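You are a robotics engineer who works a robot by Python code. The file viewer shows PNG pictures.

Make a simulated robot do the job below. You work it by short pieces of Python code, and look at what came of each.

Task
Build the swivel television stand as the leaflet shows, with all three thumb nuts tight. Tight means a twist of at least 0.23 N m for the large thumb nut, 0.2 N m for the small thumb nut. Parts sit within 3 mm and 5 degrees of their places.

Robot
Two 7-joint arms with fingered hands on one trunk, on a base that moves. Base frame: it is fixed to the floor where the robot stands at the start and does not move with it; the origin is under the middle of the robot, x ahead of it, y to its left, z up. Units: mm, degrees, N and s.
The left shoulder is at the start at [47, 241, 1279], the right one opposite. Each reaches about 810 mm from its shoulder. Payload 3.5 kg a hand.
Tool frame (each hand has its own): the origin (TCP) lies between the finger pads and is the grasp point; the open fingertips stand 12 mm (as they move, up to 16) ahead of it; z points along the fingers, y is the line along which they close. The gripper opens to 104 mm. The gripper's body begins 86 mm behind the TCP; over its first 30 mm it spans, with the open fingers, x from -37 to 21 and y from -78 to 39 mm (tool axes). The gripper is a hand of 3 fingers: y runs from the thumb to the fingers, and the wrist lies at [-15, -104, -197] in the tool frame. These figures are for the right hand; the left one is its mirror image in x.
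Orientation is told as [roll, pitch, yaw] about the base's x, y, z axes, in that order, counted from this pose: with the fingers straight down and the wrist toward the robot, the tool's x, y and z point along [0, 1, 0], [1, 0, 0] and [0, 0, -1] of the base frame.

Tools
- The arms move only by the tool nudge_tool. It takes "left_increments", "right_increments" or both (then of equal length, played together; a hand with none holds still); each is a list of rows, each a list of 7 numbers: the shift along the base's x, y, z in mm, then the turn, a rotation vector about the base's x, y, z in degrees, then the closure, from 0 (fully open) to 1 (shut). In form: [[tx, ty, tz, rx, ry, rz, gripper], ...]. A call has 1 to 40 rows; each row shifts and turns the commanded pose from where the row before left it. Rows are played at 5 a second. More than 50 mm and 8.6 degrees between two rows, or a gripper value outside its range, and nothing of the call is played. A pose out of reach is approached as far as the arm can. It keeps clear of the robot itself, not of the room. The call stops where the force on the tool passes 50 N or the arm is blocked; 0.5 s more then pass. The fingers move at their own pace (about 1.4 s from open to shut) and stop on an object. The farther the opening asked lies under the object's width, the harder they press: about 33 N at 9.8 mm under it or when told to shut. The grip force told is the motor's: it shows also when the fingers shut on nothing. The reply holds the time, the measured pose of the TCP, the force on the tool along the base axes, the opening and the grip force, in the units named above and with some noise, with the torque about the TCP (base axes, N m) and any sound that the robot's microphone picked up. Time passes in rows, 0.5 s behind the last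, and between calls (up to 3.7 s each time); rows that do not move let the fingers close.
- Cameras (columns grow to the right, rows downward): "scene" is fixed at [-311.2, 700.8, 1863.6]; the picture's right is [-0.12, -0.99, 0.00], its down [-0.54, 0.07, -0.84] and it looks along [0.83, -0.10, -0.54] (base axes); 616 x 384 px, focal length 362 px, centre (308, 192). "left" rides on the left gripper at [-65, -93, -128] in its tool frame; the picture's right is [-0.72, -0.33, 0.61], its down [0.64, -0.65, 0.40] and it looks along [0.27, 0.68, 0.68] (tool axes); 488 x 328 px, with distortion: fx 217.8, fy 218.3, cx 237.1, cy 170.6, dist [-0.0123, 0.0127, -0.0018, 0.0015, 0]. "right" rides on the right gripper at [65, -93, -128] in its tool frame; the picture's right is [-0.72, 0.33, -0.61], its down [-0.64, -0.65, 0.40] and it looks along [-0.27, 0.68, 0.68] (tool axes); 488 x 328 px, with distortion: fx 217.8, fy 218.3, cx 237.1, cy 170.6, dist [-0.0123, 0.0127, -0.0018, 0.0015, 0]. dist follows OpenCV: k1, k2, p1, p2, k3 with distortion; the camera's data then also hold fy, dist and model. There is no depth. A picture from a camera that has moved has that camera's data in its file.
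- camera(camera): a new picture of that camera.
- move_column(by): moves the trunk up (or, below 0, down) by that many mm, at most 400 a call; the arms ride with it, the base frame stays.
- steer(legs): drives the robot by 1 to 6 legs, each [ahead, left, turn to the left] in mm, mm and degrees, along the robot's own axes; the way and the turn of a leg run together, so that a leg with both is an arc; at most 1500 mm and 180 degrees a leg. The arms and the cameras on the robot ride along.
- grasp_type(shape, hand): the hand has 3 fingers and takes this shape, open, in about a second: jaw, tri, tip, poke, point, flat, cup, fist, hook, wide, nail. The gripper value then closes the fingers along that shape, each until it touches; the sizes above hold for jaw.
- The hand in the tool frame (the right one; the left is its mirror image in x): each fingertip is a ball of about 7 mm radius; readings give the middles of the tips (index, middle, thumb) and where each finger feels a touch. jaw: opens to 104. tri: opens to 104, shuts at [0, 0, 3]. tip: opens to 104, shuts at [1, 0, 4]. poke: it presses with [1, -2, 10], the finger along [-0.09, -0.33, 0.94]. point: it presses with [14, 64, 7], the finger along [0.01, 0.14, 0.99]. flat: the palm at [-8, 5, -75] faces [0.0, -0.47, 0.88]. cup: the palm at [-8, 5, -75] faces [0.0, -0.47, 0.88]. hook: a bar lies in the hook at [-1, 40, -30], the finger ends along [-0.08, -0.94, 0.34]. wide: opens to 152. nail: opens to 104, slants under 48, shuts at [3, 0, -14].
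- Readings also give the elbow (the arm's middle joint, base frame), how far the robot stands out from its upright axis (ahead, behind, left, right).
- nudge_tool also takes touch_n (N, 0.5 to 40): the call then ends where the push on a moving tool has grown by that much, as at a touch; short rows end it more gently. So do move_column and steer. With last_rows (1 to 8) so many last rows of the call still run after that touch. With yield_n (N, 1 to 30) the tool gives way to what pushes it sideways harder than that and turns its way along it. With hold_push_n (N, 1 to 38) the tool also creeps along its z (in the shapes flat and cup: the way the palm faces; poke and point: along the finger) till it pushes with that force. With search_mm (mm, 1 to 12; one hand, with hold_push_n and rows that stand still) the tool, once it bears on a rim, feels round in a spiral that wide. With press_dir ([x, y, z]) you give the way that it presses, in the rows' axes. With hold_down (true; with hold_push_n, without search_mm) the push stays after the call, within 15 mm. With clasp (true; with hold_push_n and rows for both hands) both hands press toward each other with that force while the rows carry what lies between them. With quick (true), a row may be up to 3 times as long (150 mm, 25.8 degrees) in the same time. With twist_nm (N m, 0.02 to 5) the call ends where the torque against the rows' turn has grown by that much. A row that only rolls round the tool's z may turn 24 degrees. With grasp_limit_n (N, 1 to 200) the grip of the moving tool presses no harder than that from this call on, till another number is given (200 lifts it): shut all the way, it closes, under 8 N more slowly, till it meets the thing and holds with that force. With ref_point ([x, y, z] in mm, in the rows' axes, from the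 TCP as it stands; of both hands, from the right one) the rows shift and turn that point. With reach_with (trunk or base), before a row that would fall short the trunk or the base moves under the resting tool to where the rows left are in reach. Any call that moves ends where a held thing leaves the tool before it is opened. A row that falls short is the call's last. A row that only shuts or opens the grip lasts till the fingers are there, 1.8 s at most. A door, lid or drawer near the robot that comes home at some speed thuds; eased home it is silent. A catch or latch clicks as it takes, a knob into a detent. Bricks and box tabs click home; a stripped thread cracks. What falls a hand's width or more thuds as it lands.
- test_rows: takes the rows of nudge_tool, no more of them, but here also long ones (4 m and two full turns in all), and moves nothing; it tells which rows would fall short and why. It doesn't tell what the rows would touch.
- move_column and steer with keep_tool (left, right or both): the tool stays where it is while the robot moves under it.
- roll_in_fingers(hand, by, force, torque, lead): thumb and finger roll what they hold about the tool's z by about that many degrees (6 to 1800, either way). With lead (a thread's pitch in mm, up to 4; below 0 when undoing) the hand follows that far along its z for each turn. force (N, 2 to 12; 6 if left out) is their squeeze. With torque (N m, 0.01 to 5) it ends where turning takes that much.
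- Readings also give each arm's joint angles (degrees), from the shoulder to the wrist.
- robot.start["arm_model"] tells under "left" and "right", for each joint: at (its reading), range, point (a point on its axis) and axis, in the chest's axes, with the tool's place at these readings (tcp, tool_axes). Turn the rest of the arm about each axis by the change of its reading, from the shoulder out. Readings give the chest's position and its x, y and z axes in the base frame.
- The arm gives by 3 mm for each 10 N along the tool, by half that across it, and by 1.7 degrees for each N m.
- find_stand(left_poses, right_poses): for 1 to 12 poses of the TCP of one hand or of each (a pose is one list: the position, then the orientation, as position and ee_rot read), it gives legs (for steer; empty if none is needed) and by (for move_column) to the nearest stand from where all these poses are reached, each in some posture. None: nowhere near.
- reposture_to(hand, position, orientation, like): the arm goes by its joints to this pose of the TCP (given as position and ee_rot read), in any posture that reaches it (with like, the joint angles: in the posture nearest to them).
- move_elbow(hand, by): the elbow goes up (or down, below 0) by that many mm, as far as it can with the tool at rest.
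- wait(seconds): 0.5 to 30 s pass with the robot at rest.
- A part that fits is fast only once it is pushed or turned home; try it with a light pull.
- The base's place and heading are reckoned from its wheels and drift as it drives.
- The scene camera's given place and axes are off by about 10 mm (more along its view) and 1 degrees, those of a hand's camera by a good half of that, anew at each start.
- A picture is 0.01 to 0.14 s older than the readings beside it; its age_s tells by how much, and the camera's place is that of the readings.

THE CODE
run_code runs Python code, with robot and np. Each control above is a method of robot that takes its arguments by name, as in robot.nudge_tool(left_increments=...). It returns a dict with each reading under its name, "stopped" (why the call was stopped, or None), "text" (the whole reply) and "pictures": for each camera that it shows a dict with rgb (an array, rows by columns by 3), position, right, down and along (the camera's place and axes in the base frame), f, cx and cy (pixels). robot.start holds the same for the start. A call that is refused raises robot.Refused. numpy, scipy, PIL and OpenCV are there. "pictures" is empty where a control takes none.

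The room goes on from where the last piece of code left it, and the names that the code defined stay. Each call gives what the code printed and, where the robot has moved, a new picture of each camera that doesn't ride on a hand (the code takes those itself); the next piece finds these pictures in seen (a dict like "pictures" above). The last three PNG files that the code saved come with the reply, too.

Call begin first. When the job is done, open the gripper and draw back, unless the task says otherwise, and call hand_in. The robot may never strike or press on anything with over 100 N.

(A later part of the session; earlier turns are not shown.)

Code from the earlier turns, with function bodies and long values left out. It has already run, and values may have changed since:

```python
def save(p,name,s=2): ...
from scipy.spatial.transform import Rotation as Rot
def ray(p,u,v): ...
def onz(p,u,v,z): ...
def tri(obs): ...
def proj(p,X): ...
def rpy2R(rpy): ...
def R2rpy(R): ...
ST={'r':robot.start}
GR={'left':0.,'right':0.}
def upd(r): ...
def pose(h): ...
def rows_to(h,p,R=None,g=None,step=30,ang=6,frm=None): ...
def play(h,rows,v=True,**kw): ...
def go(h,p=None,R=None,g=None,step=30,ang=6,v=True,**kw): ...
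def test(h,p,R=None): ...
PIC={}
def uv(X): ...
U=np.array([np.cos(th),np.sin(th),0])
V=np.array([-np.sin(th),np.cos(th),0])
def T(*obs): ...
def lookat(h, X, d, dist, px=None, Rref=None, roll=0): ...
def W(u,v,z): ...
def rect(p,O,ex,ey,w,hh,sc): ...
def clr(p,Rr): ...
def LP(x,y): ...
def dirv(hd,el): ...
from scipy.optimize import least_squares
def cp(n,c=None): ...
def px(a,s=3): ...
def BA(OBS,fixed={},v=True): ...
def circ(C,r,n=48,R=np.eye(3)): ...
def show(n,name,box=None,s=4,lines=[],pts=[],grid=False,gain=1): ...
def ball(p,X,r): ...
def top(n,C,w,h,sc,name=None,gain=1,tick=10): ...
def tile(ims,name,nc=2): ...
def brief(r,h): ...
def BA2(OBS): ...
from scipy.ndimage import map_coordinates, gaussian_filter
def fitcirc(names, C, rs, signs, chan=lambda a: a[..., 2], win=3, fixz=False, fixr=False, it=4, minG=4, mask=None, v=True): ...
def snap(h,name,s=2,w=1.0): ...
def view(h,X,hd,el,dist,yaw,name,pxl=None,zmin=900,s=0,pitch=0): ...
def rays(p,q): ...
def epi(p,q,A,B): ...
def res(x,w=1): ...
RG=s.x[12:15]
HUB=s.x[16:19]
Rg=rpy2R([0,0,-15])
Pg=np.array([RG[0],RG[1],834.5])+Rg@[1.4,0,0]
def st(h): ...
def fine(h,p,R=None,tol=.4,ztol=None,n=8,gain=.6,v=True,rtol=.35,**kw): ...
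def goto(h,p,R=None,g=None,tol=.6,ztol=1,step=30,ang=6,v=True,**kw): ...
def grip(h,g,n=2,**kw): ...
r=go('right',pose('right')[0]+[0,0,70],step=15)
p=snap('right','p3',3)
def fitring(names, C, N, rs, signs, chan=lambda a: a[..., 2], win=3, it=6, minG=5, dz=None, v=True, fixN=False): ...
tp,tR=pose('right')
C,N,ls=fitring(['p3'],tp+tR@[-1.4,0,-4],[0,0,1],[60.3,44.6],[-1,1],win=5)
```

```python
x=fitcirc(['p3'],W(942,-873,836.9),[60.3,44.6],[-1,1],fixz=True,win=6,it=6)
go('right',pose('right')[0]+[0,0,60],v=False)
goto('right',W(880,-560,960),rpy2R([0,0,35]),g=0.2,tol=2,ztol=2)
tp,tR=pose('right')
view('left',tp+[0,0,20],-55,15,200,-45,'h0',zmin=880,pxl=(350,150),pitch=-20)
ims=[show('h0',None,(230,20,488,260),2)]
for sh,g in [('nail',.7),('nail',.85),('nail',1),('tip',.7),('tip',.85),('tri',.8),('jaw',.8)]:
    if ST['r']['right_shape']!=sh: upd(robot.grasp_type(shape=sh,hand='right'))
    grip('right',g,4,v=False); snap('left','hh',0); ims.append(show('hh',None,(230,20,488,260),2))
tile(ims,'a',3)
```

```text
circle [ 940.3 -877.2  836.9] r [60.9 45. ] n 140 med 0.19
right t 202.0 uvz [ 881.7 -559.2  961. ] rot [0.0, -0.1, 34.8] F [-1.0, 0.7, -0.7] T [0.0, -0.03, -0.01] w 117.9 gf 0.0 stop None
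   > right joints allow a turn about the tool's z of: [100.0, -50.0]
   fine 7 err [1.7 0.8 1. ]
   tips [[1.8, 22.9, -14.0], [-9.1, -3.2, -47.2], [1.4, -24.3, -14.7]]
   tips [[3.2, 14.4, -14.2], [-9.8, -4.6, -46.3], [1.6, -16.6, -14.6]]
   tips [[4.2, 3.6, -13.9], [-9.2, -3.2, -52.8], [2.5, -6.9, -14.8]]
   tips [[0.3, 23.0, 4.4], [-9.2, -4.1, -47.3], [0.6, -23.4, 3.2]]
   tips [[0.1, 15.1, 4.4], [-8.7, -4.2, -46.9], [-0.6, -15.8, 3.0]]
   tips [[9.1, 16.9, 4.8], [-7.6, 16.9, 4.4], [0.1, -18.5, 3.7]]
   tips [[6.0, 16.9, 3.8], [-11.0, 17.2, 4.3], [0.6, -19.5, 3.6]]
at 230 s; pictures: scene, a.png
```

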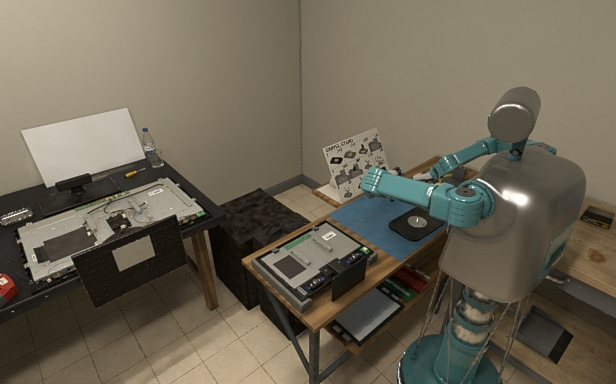

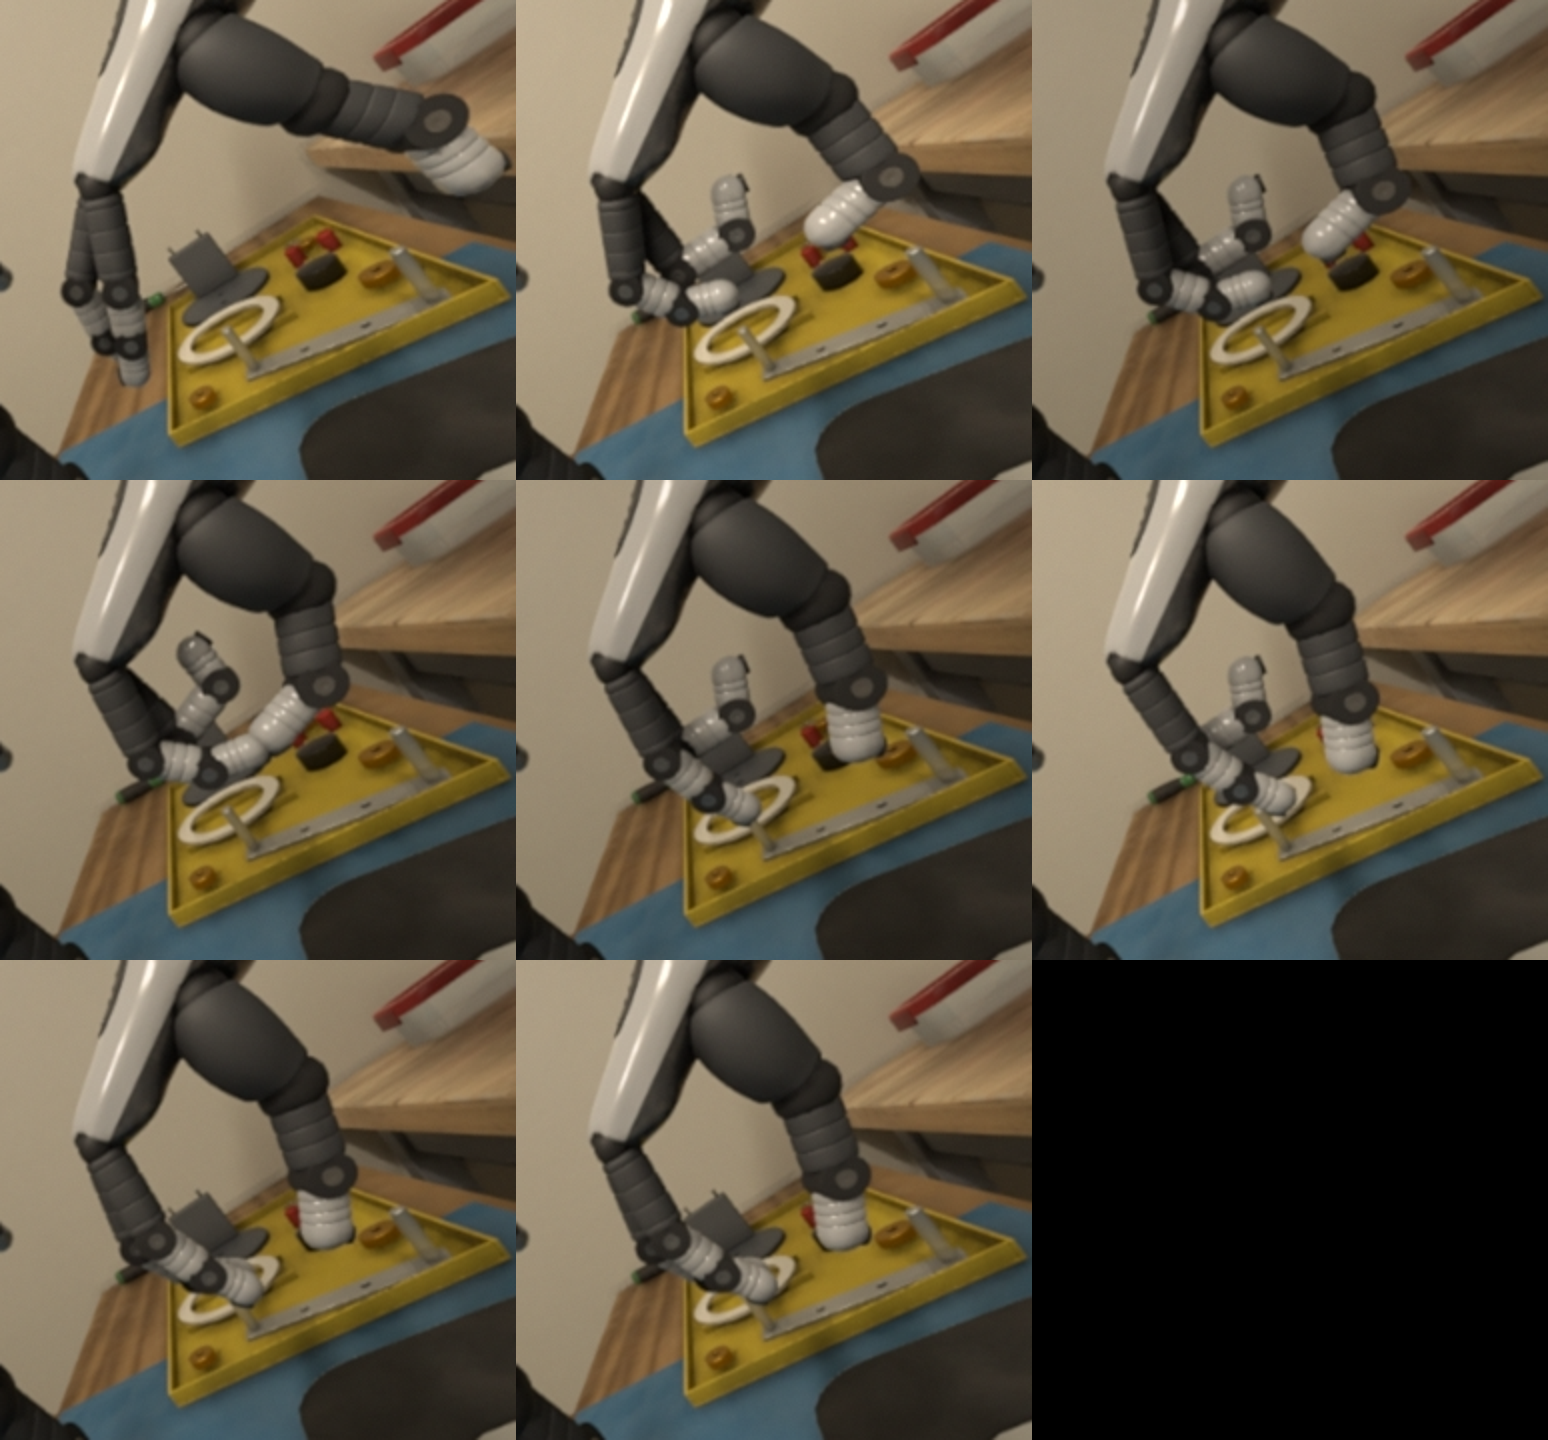

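```python
go('left',W(850,-380,980),rpy2R([-6,-15,-25]),v=False)
RG=W(940.3,-877.2,836.9); Rg=rpy2R([0,0,35]); Pg=RG-52.4*U+V*2.5; Pg[2]=837
goto('right',Pg+[0,0,120],Rg,g=.69,tol=3,ztol=3,v=False)
goto('right',Pg+[0,0,25],Rg)
p=snap('right','p0',3); x=fitcirc(['p0'],RG,[60.3,44.6],[-1,1],fixz=True); x=fitcirc(['p0'],RG,[60.1,44.5],[-1,1],fixr=True);print(p['tips'])
```

```text
right t 240.3 uvz [ 886.7 -875.4  863.1] rot [0.1, -0.1, 34.9] F [-0.5, 0.1, 0.2] T [0.01, 0.0, -0.01] w 29.2 gf 0.1 stop None
   > right joints allow a turn about the tool's z of: [0.0, 0.0]
   fine 8 err [-1.2 -0.7  1.1]
circle [ 940.8 -878.8  836.9] r [60.7 45.1] n 115 med 0.2
circle [ 939.2 -878.   838.5] r [60.1 44.5] n 117 med 0.21
[[  6.2  22.7   3.9]
 [-11.1  23.4   4.3]
 [ -0.1 -24.    3. ]]
at 241 s; pictures: scene, p0.png
```

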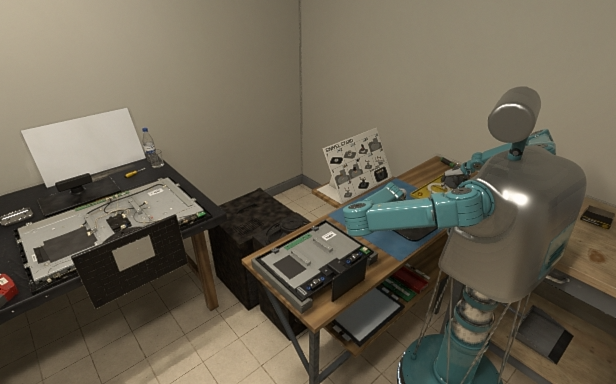

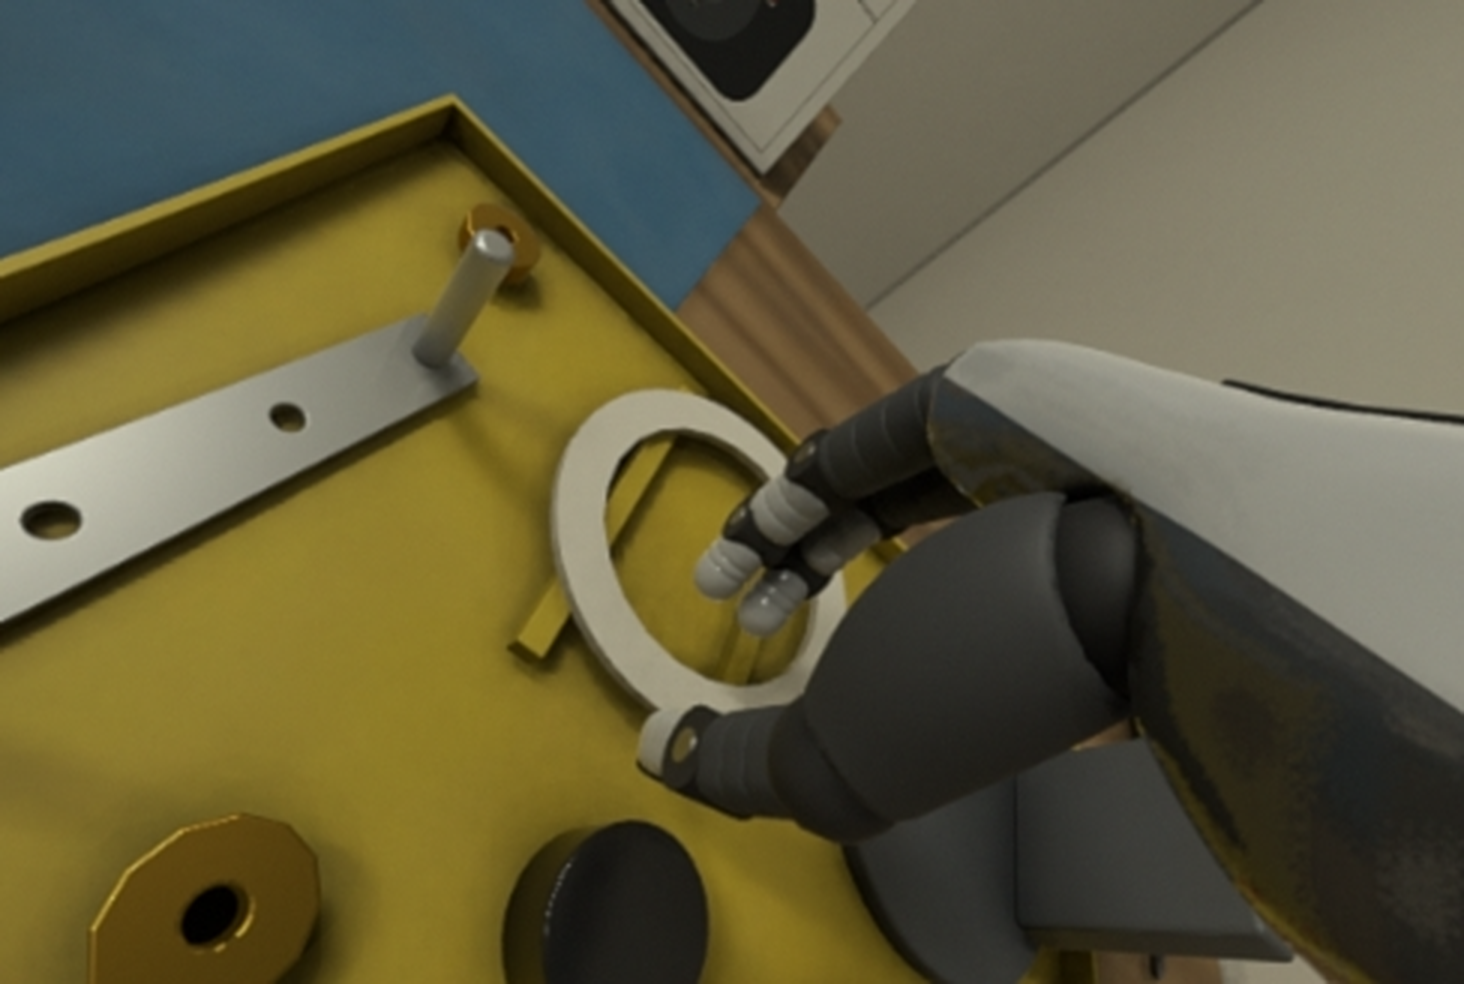

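```python
print(ST['r']['right_joint angles'],ST['r']['right_elbow'],uv(np.array(ST['r']['right_elbow'])))
def down(h,dz,step=1.5,touch=2,v=True,d=(0,0,-1),**kw):
    n=int(np.ceil(dz/step)); return play(h,[[*map(float,np.array(d)*dz/n),0,0,0,GR[h]]]*n,touch_n=touch,v=v,**kw)
go('right',Pg+[0,0,6],step=5,touch_n=2)
r=down('right',14,step=1)
r=upd(robot.wait(seconds=1)); brief(r,'right'); print(r['right_fingertips'])
```

```text
[73.4, 72.7, -107.4, 84.7, 63.1, -17.1, 31.2] [977.2, -417.2, 1231.9] [ 561.2 -902.2 1231.9]
right t 242.6 uvz [ 889.2 -874.9  844.9] rot [0.0, -0.2, 34.9] F [-0.2, 0.2, -0.2] T [-0.01, 0.02, 0.0] w 29.2 gf 0.0 stop None
   > right joints allow a turn about the tool's z of: [0.0, 0.0]
right t 244.6 uvz [ 889.2 -872.9  836.5] rot [0.1, -0.1, 34.9] F [0.4, 0.7, 0.1] T [-0.02, 0.03, -0.02] w 31.5 gf 0.0 stop stopped in row 7 (right hand): the force on the tool changed by as much as was asked; the commanded pose now lies on the row's line, as far along as the tool got
   > right joints allow a turn about the tool's z of: [0.0, 0.0]
   > stopped in row 7 (right hand): the force on the tool changed by as much as was asked; the commanded pose now lies on the row's line, as far along as the tool got
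right t 245.6 uvz [ 889.3 -873.   836.5] rot [0.1, -0.1, 34.9] F [-0.5, 0.5, -0.8] T [0.0, 0.01, 0.01] w 32.7 gf 0.0 stop None
   > left_mean force: [0.06, -0.02, 0.11]
   > right_mean force: [0.01, -0.09, -0.16]
[[6.2, 22.7, 3.9], [-11.1, 23.4, 4.3], [0.0, -25.2, 2.0]]
at 246 s; pictures: scene
```

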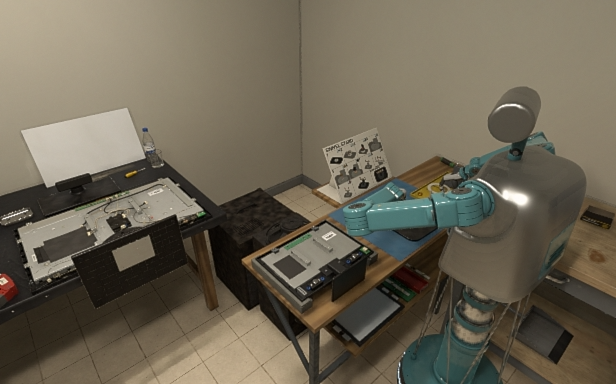

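```python
play('right',[[*map(float,-V*1.5+[0,0,1.2]),0,0,0,.69]]*1,v=False)
r=play('right',[[0,0,0,0,0,0,g] for g in (.72,.75,.78,.81,.84,.87,.9,.95,1,1,1)],grasp_limit_n=10); print(r['right_fingertips'])
p=snap('right','p2',3); brief(ST['r'],'right'); print(p['tips'])
C,N,ls=fitring(['p2'],RG,[0,0,1],[60.1,44.5],[-1,1],win=5)
```

```text
right t 249.4 uvz [ 889.5 -876.7  837.6] rot [0.0, -0.2, 34.9] F [-0.1, -0.5, 0.1] T [0.01, -0.02, -0.01] w 14.9 gf 9.5 stop None
   > left_mean force: [-0.05, 0.03, -0.12]
   > right_mean force: [-0.09, -0.04, 0.02]
   > right_touch: [[7.9, 8.3, 3.1], [-12.0, 8.6, 2.3], [0.0, -7.0, 1.7]]
   > right joints allow a turn about the tool's z of: [0.0, 0.0]
[[5.9, 12.7, 3.0], [-10.9, 13.4, 2.3], [0.3, -11.9, 2.7]]
right t 250.4 uvz [ 889.5 -876.7  837.7] rot [0.0, -0.2, 34.9] F [-0.4, 0.3, 0.6] T [0.04, -0.03, -0.01] w 14.9 gf 10.4 stop None
   > left_mean force: [0.37, 0.11, 0.17]
   > right_mean force: [0.08, 0.35, -0.07]
   > right_touch: [[7.5, 8.0, 2.7], [-12.7, 9.0, 2.8], [0.0, -6.6, 2.6]]
[[  5.9  12.7   3. ]
 [-10.9  13.4   2.3]
 [  0.3 -11.9   2.7]]
ring [ 939.5 -876.8  838.2] tilt uv [-0.1 -0.2] n 91 med 0.12
at 250 s; pictures: scene, p2.png
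```

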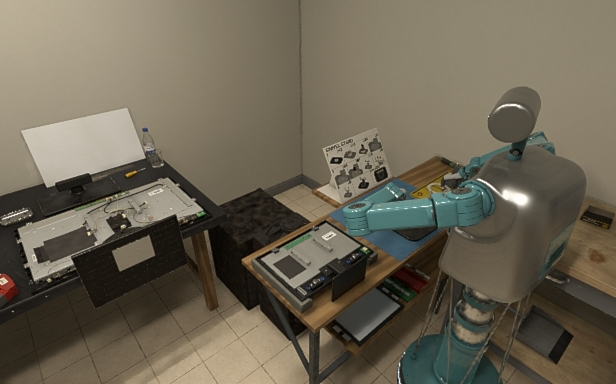

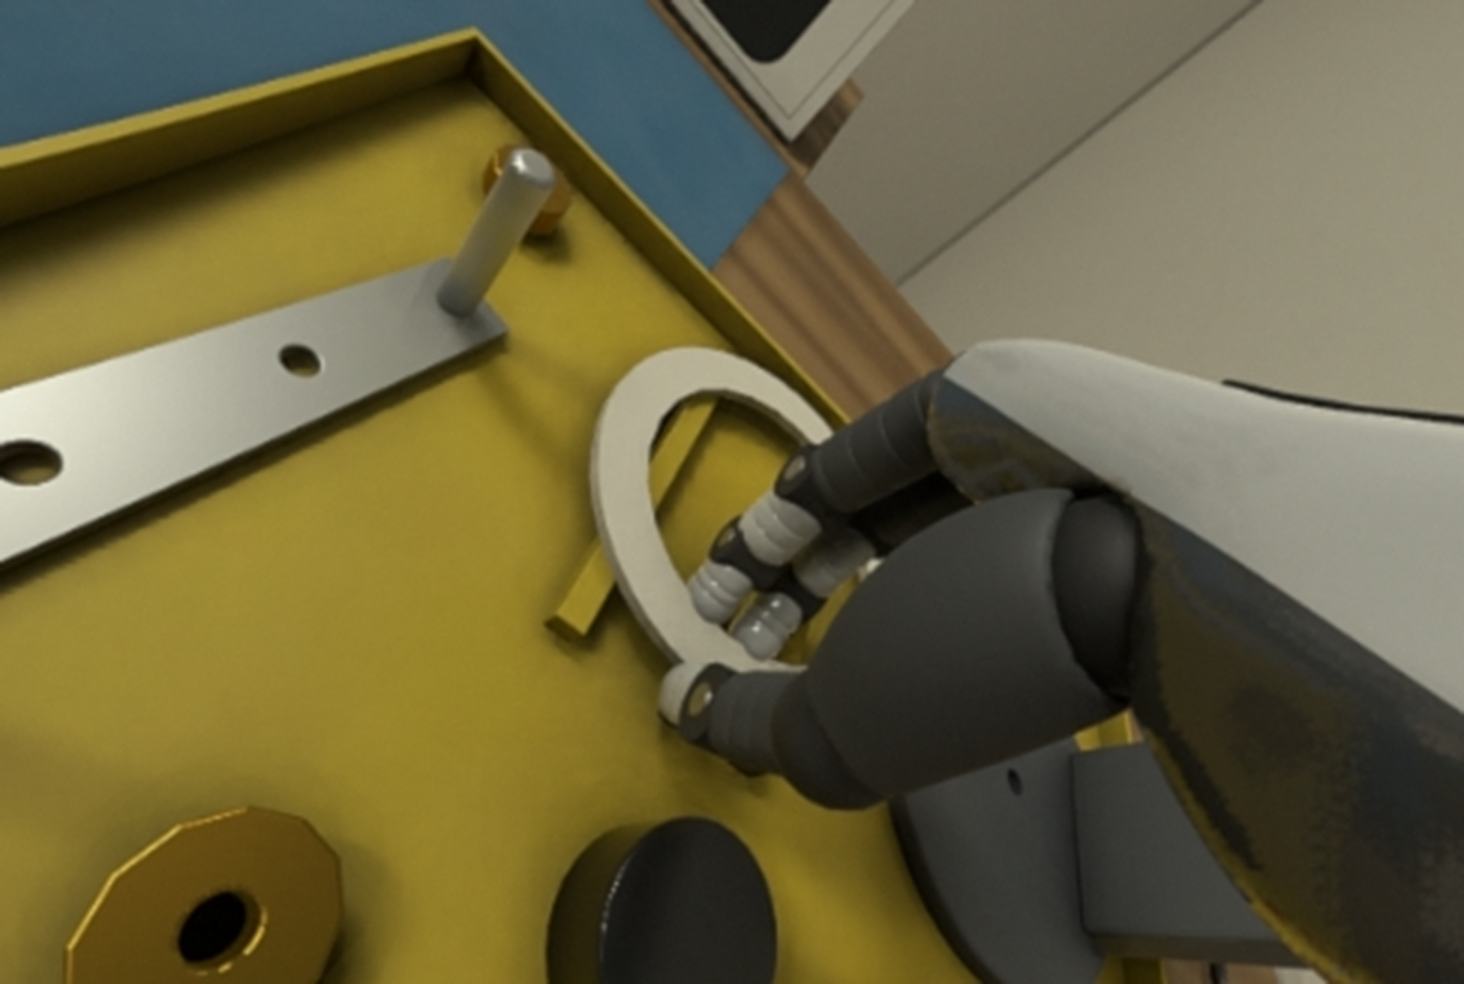

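```python
r=go('right',pose('right')[0]+[0,0,15],step=3)
p=snap('right','p3',3); brief(ST['r'],'right')
tp,tR=pose('right')
C,N,ls=fitring(['p3'],tp+tR@[0,50,-.5],[0,0,1],[60.1,44.5],[-1,1],win=6)
print(tR.T@(C-tp),np.degrees(tR.T@N))
```

```text
right t 251.8 uvz [ 889.5 -875.7  854.5] rot [-0.1, -0.2, 34.9] F [0.5, -0.2, 0.2] T [-0.04, 0.0, -0.03] w 14.9 gf 10.1 stop None
   > right_touch: [[6.9, 7.5, 2.0], [-11.8, 8.2, 2.8], [-0.4, -7.5, 1.7]]
   > right joints allow a turn about the tool's z of: [0.0, 0.0]
right t 252.8 uvz [ 889.5 -875.4  854.3] rot [0.0, -0.2, 34.9] F [0.3, 0.2, 0.1] T [0.0, 0.03, 0.02] w 14.9 gf 10.2 stop None
   > left_mean force: [-0.32, 0.15, -0.07]
   > right_mean force: [-0.13, 0.02, -0.2]
   > right_touch: [[6.9, 7.7, 2.5], [-12.4, 9.8, 3.4], [-0.3, -6.8, 1.1]]
ring [ 939.8 -877.5  851.2] tilt uv [ 1.5 -0.3] n 103 med 0.29
[-2.1 50.4  3.2] [ -0.3   1.7 -57.3]
at 253 s; pictures: scene, p3.png
```

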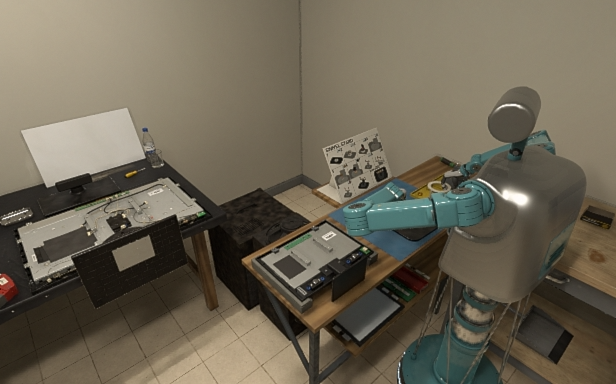

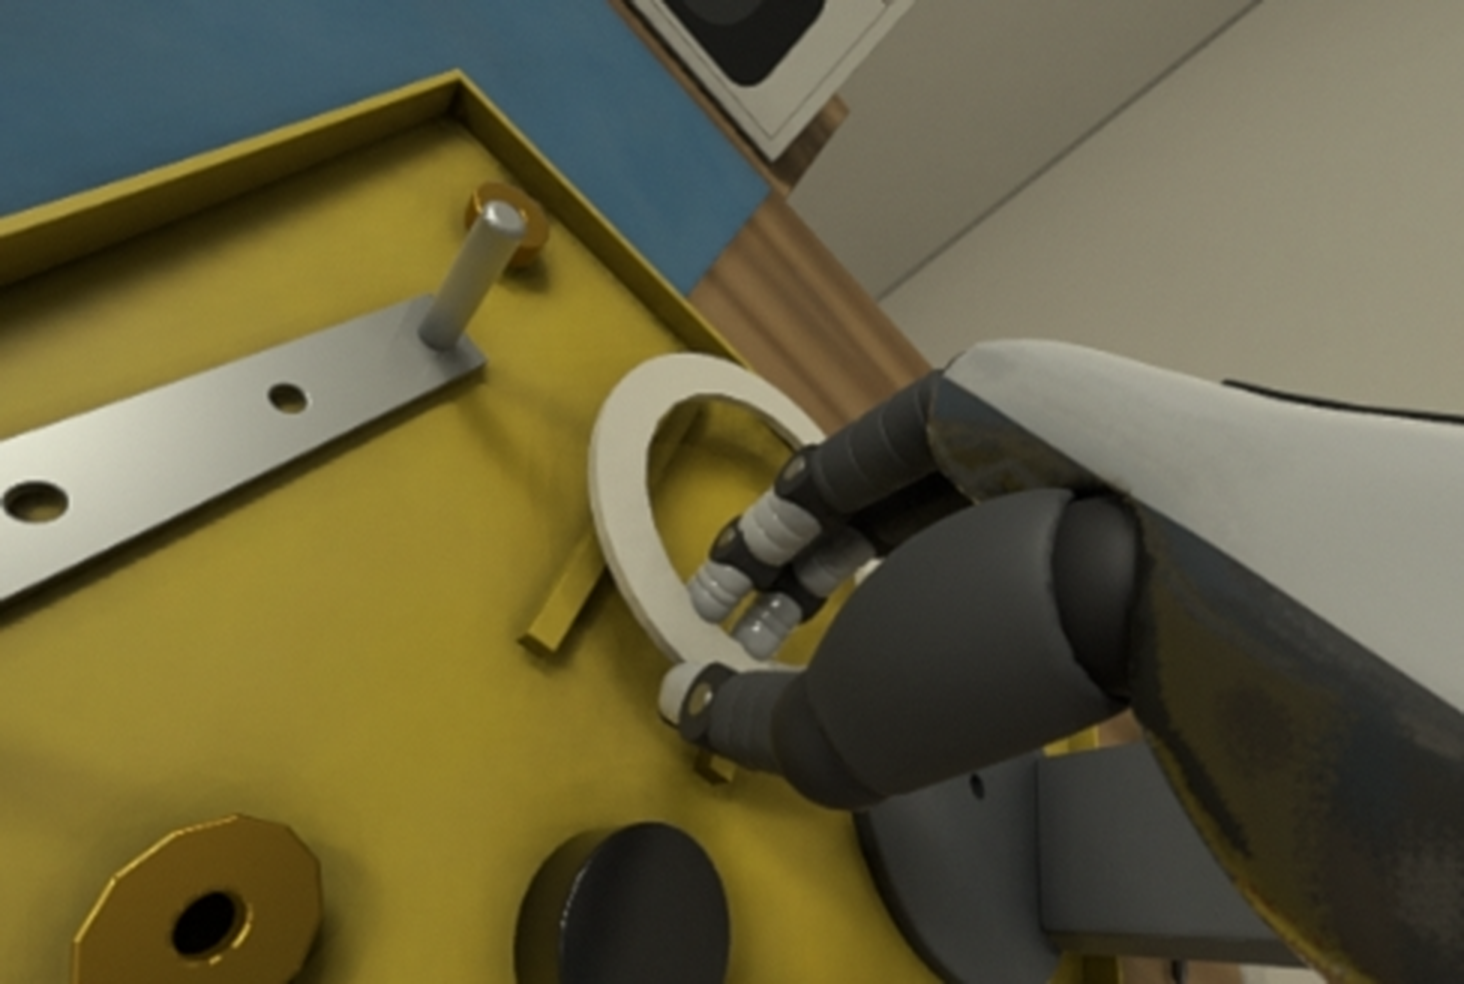

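```python
r=go('right',pose('right')[0]+[0,0,55],step=8,v=False); print(r['stopped'])
Rp=rpy2R([0,0,88]); Pp=HUB-Rp@[-2,50.4,0]; Pp[2]=905
test('right',Pp,Rp)
if not r['stopped']:
    r=go('right',Pp,Rp,step=12,ang=3)
    print(r['right_joint angles'])
    p=snap('right','p4',3); tp,tR=pose('right')
    C,N,ls=fitring(['p4'],tp+tR@[-2,50,3],tR@[0,.03,-1],[60.1,44.5],[-1,1],win=6)
    print(tR.T@(C-tp),np.degrees(tR.T@N))
```

```text
None
every row is in reach
right fingertips at the last pose, as now bent (base frame): [[990.0, 11.0, 903.0], [1007.0, 11.0, 902.0], [995.0, -14.0, 904.0]]
right t 260.5 uvz [ 815.4 -574.1  905.7] rot [-0.2, 0.2, 88.3] F [0.0, 0.5, -1.5] T [-0.02, 0.04, -0.02] w 14.7 gf 10.2 stop None
   > right_touch: [[6.3, 8.3, 3.3], [-11.5, 8.7, 2.8], [-0.5, -7.0, 1.7]]
   > right joints allow a turn about the tool's z of: [140.0, -10.0]
[78.6, 60.3, -108.0, 119.4, 55.6, -31.0, 15.9]
ring [ 845.1 -533.8  904.5] tilt uv [1.9 1.8] n 94 med 0.11
[ 0.7 50.3  1.1] [ -0.6   2.3 -57.2]
at 261 s; pictures: scene, p4.png
```

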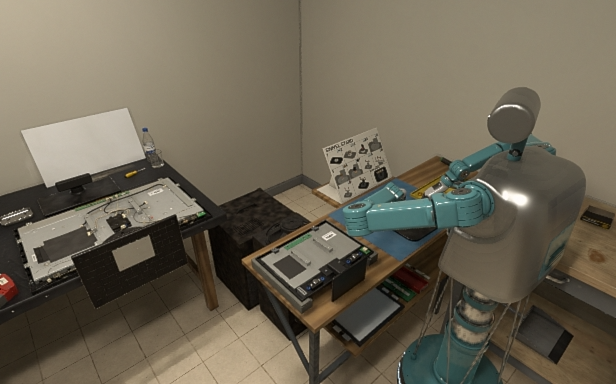

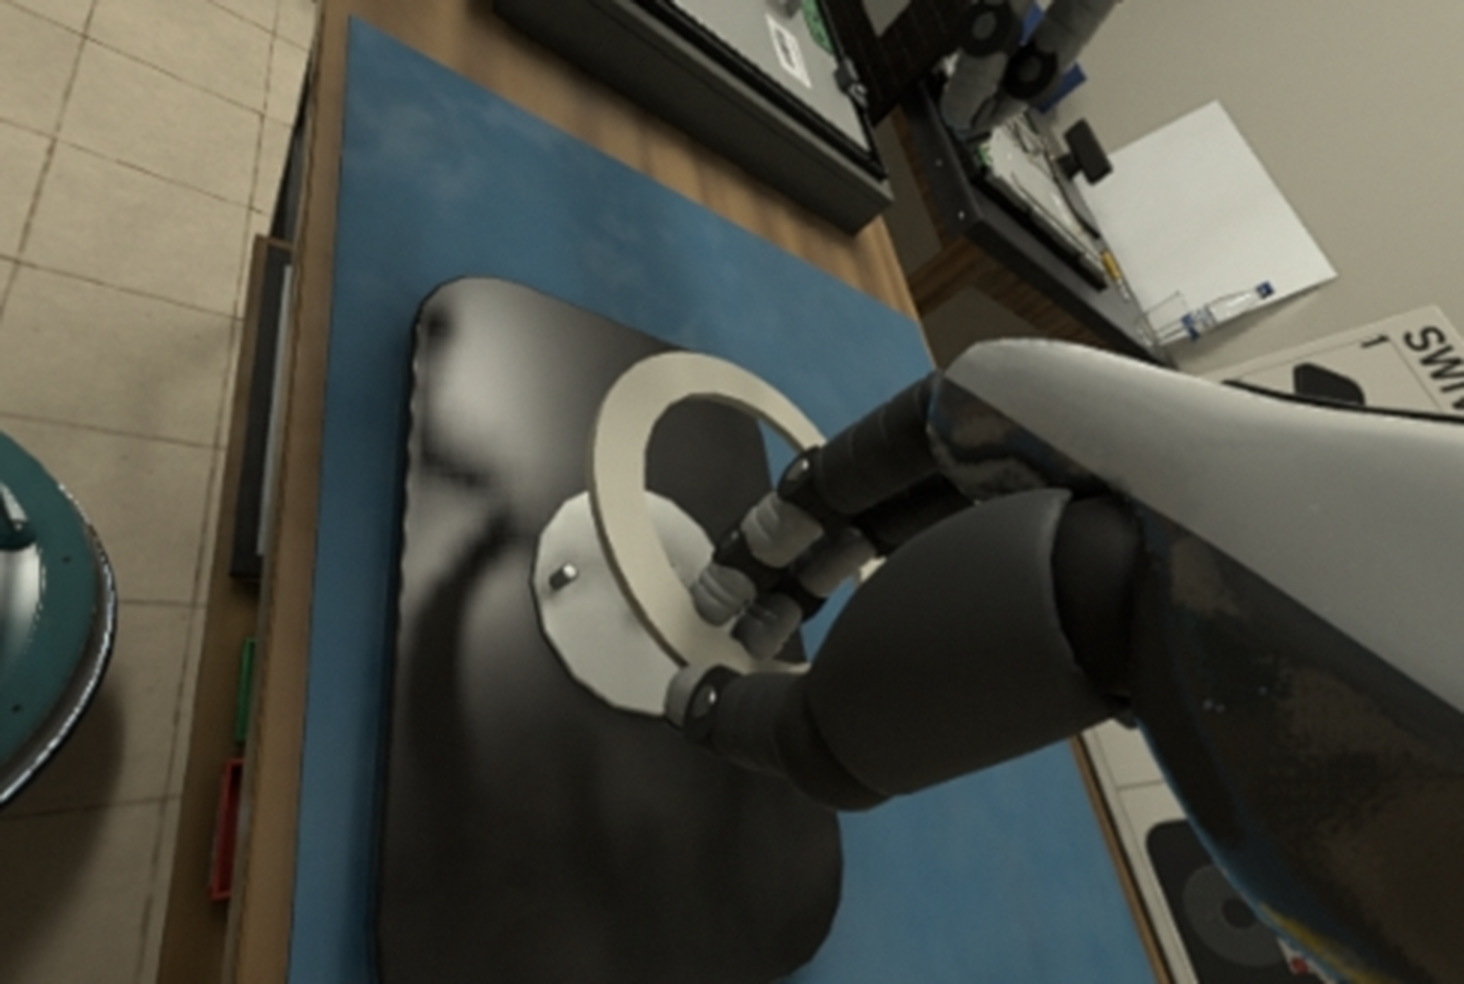

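```python
Rp=Rot.from_rotvec(pose('right')[1]@[1,0,0]*np.radians(-1.5)).as_matrix()@pose('right')[1]
print('far side dz',(Rp@[0,100,0])[2])
Pp=HUB-Rp@[0,50.3,0]; Pp[2]=858
goto('right',Pp,Rp,step=8,tol=1,ztol=1.5)
view('left',HUB,-25,62,260,-15,'q0',s=3,zmin=915)
snap('right','p5',3); tp,tR=pose('right')
C,N,ls=fitring(['p5'],tp+tR@[0,50.3,1.5],tR@[0,.04,-1],[60.1,44.5],[-1,1],win=4)
C,N,ls=fitring(['q0'],tp+tR@[0,50.3,1.5],tR@[0,.04,-1],[60.1,44.5],[-1,1],win=4)
C,N,ls=fitring(['p5','q0'],tp+tR@[0,50.3,1.5],tR@[0,.04,-1],[60.1,44.5],[-1,1],win=4)
print(tR.T@(C-tp),np.degrees(tR.T@N))
```

```text
far side dz 2.2687293703262146
right t 265.5 uvz [ 815.1 -575.2  858.1] rot [-0.2, -1.3, 88.2] F [-0.7, -0.4, 0.1] T [0.01, -0.01, -0.03] w 14.8 gf 10.2 stop None
   > right_touch: [[6.1, 8.7, 2.5], [-12.1, 8.4, 2.8], [-0.9, -7.0, 1.9]]
   > right joints allow a turn about the tool's z of: [110.0, -10.0]
   fine 5 err [-0.4 -0.5  0.1]
ring [ 848.3 -532.3  855.7] tilt uv [0.6 0.5] n 84 med 0.11
ring [ 848.6 -533.   854.3] tilt uv [-0.5  1.6] n 126 med 0.19
ring [ 848.3 -532.3  855.8] tilt uv [0.4 0.6] n 208 med 0.2
[-1.7 54.4  2.7] [ -0.1   2.1 -57.3]
at 269 s; pictures: scene, q0.png, p5.png
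```

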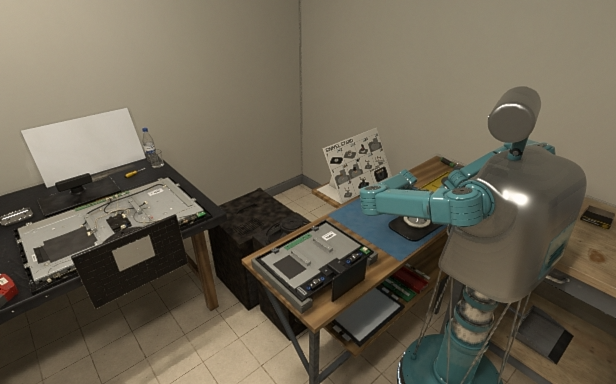

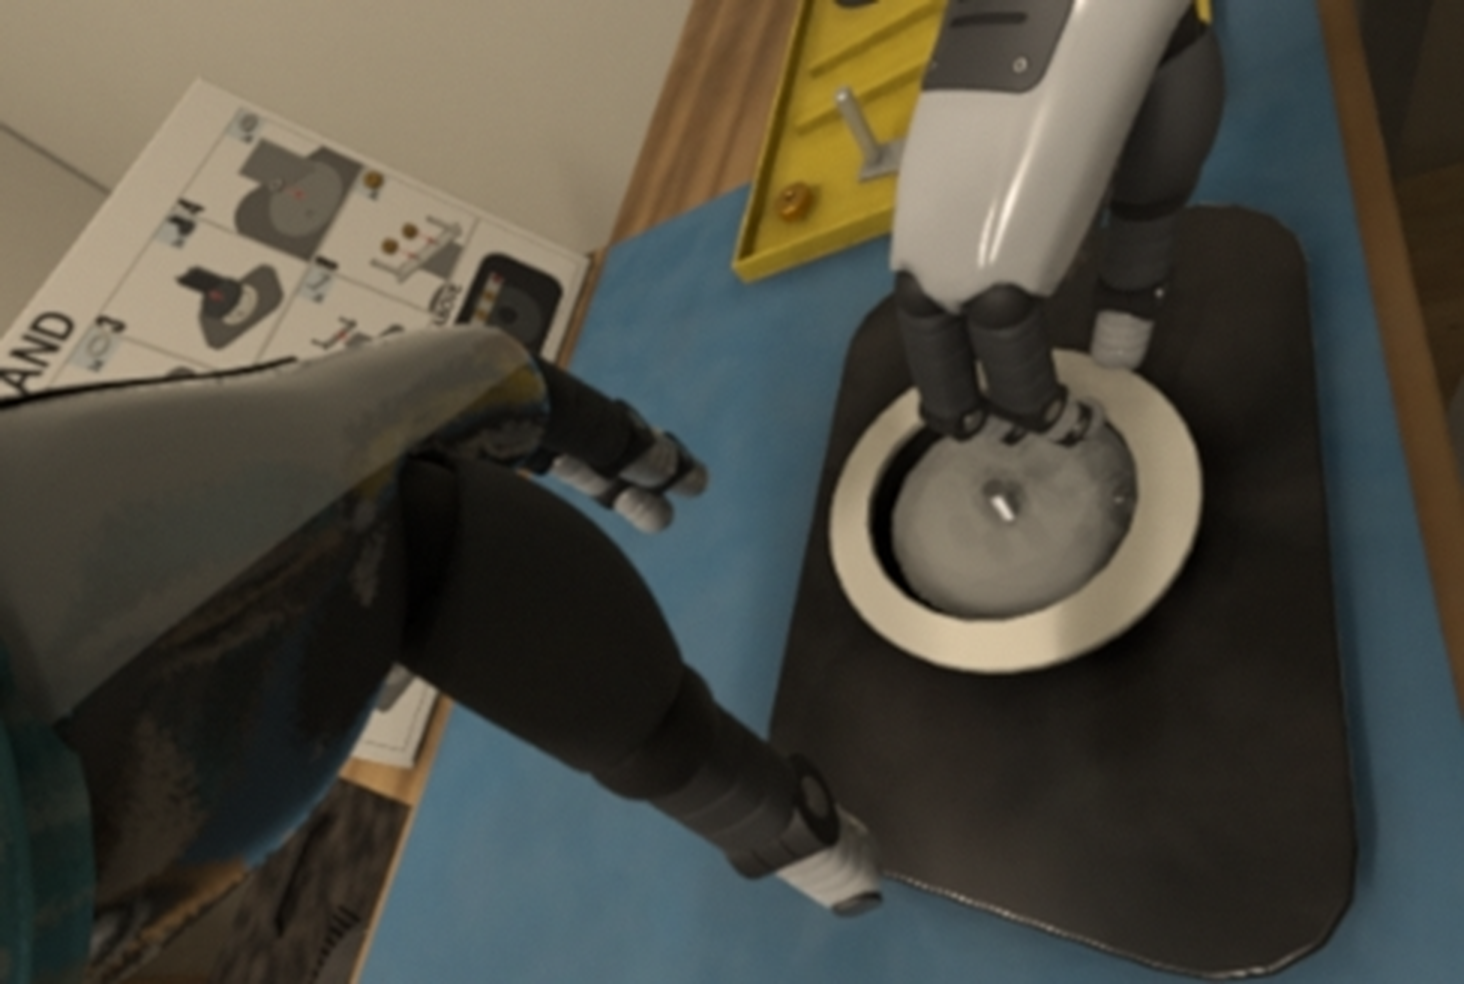

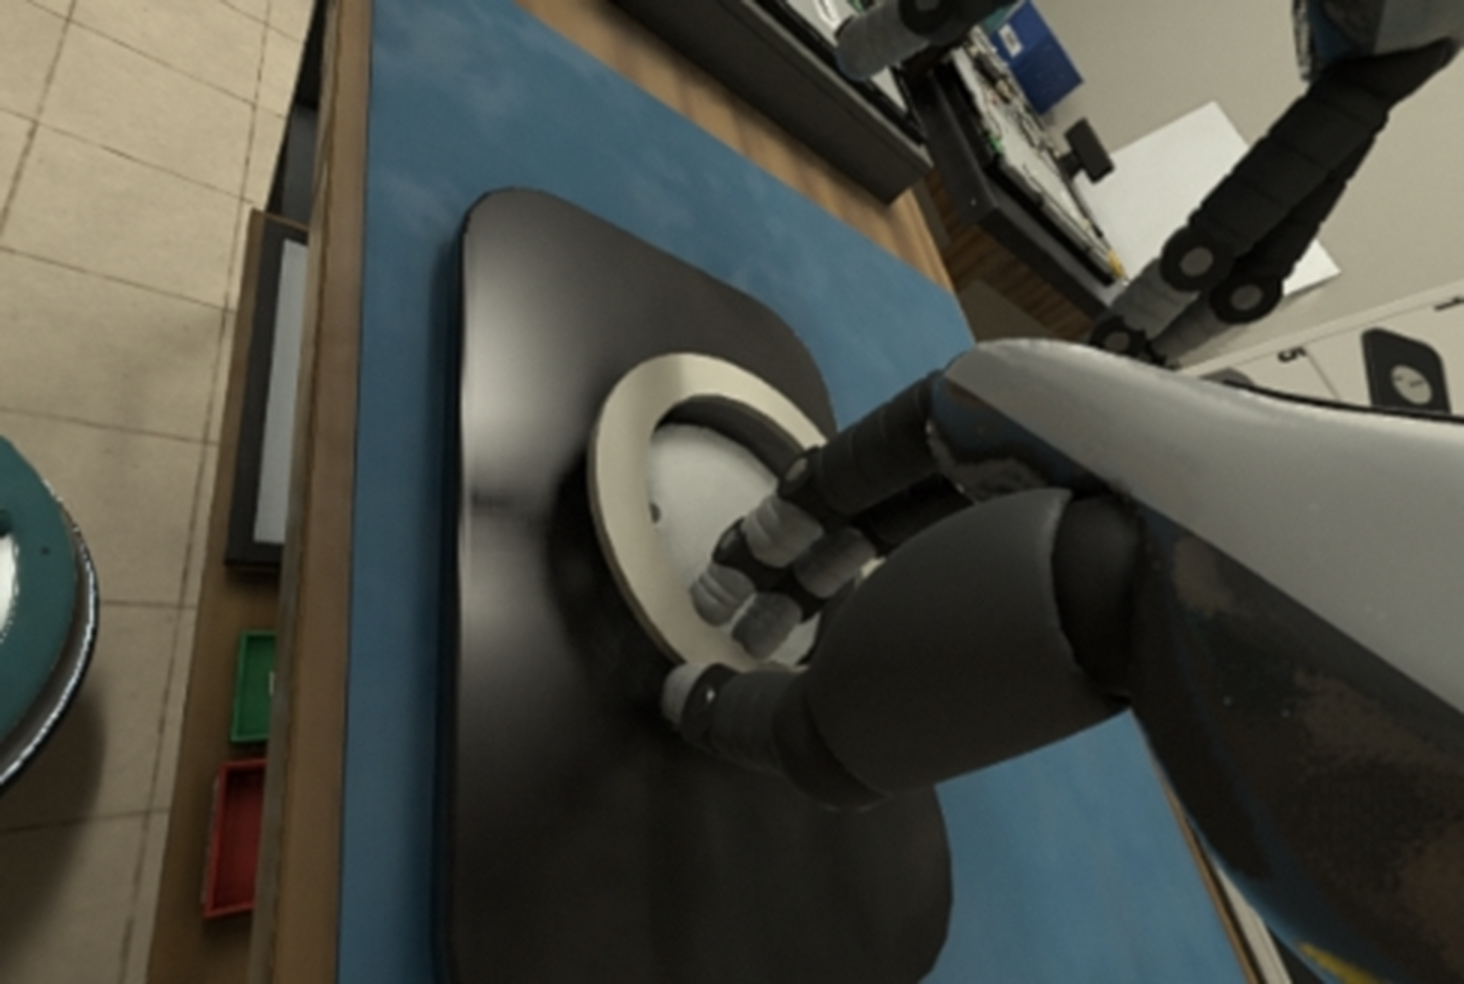

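```python
tp,tR=pose('right')
Rp=Rot.from_rotvec(tR@[1,0,0]*np.radians(4.3)).as_matrix()@tR
if (Rp@[0,100,0])[2]>(tR@[0,100,0])[2]: Rp=Rot.from_rotvec(tR@[1,0,0]*np.radians(-4.3)).as_matrix()@tR
print('far side dz',(Rp@[0,100,0])[2])
Pp=HUB-Rp@[-1.7,54.4-2,2.7]; Pp[2]=854
goto('right',Pp,Rp,step=3,ang=2,tol=.7,ztol=1.5)
r=down('right',8,step=.8,touch=1.5)
snap('right','p5',3); snap('left','q0',3,0); tp,tR=pose('right'); brief(ST['r'],'right')
C,N,ls=fitring(['p5','q0'],tp+tR@[-1.7,54.4,2.7],tR@[0,.04,-1],[60.1,44.5],[-1,1],win=3)
print(tR.T@(C-tp),np.degrees(tR.T@N), 'off',tR.T@(C-HUB))
```

```text
far side dz -5.059248341700934
right t 271.2 uvz [ 813.1 -575.7  854.2] rot [-0.2, 2.8, 88.2] F [-0.1, -0.1, 0.0] T [-0.03, -0.02, -0.01] w 14.9 gf 10.1 stop None
   > right_touch: [[5.9, 7.9, 3.6], [-12.2, 9.0, 2.8], [-1.1, -7.1, 1.9]]
   > right joints allow a turn about the tool's z of: [150.0, -10.0]
   fine 3 err [ 0.3 -0.6  0.2]
right t 272.8 uvz [ 812.  -575.5  851.6] rot [-0.2, 2.8, 88.2] F [-0.3, 0.5, 0.1] T [0.03, 0.02, 0.02] w 14.9 gf 10.3 stop stopped in row 5 (right hand): the force on the tool changed by as much as was asked; the commanded pose now lies on the row's line, as far along as the tool got
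   > right_touch: [[7.0, 8.9, 4.0], [-12.1, 9.3, 2.5], [-1.6, -7.6, 2.2]]
   > right joints allow a turn about the tool's z of: [110.0, -10.0]
   > stopped in row 5 (right hand): the force on the tool changed by as much as was asked; the commanded pose now lies on the row's line, as far along as the tool got
right t 273.8 uvz [ 812.2 -575.7  851.6] rot [-0.2, 2.8, 88.2] F [-0.3, 0.2, 0.4] T [0.02, 0.05, 0.0] w 14.9 gf 9.9 stop None
   > left_mean force: [0.17, 0.04, -0.24]
   > right_mean force: [-0.23, 0.03, 0.28]
   > right_touch: [[7.4, 9.0, 4.0], [-12.2, 8.3, 3.5], [-1.2, -7.0, 2.2]]
ring [ 845.2 -533.   844.9] tilt uv [2.1 3.5] n 211 med 0.2
[-0.9 54.2  4.1] [  0.3   1.3 -57.3] off [ 1.1  0.6 -6.4]
at 274 s; pictures: scene, p5.png, q0.png
```

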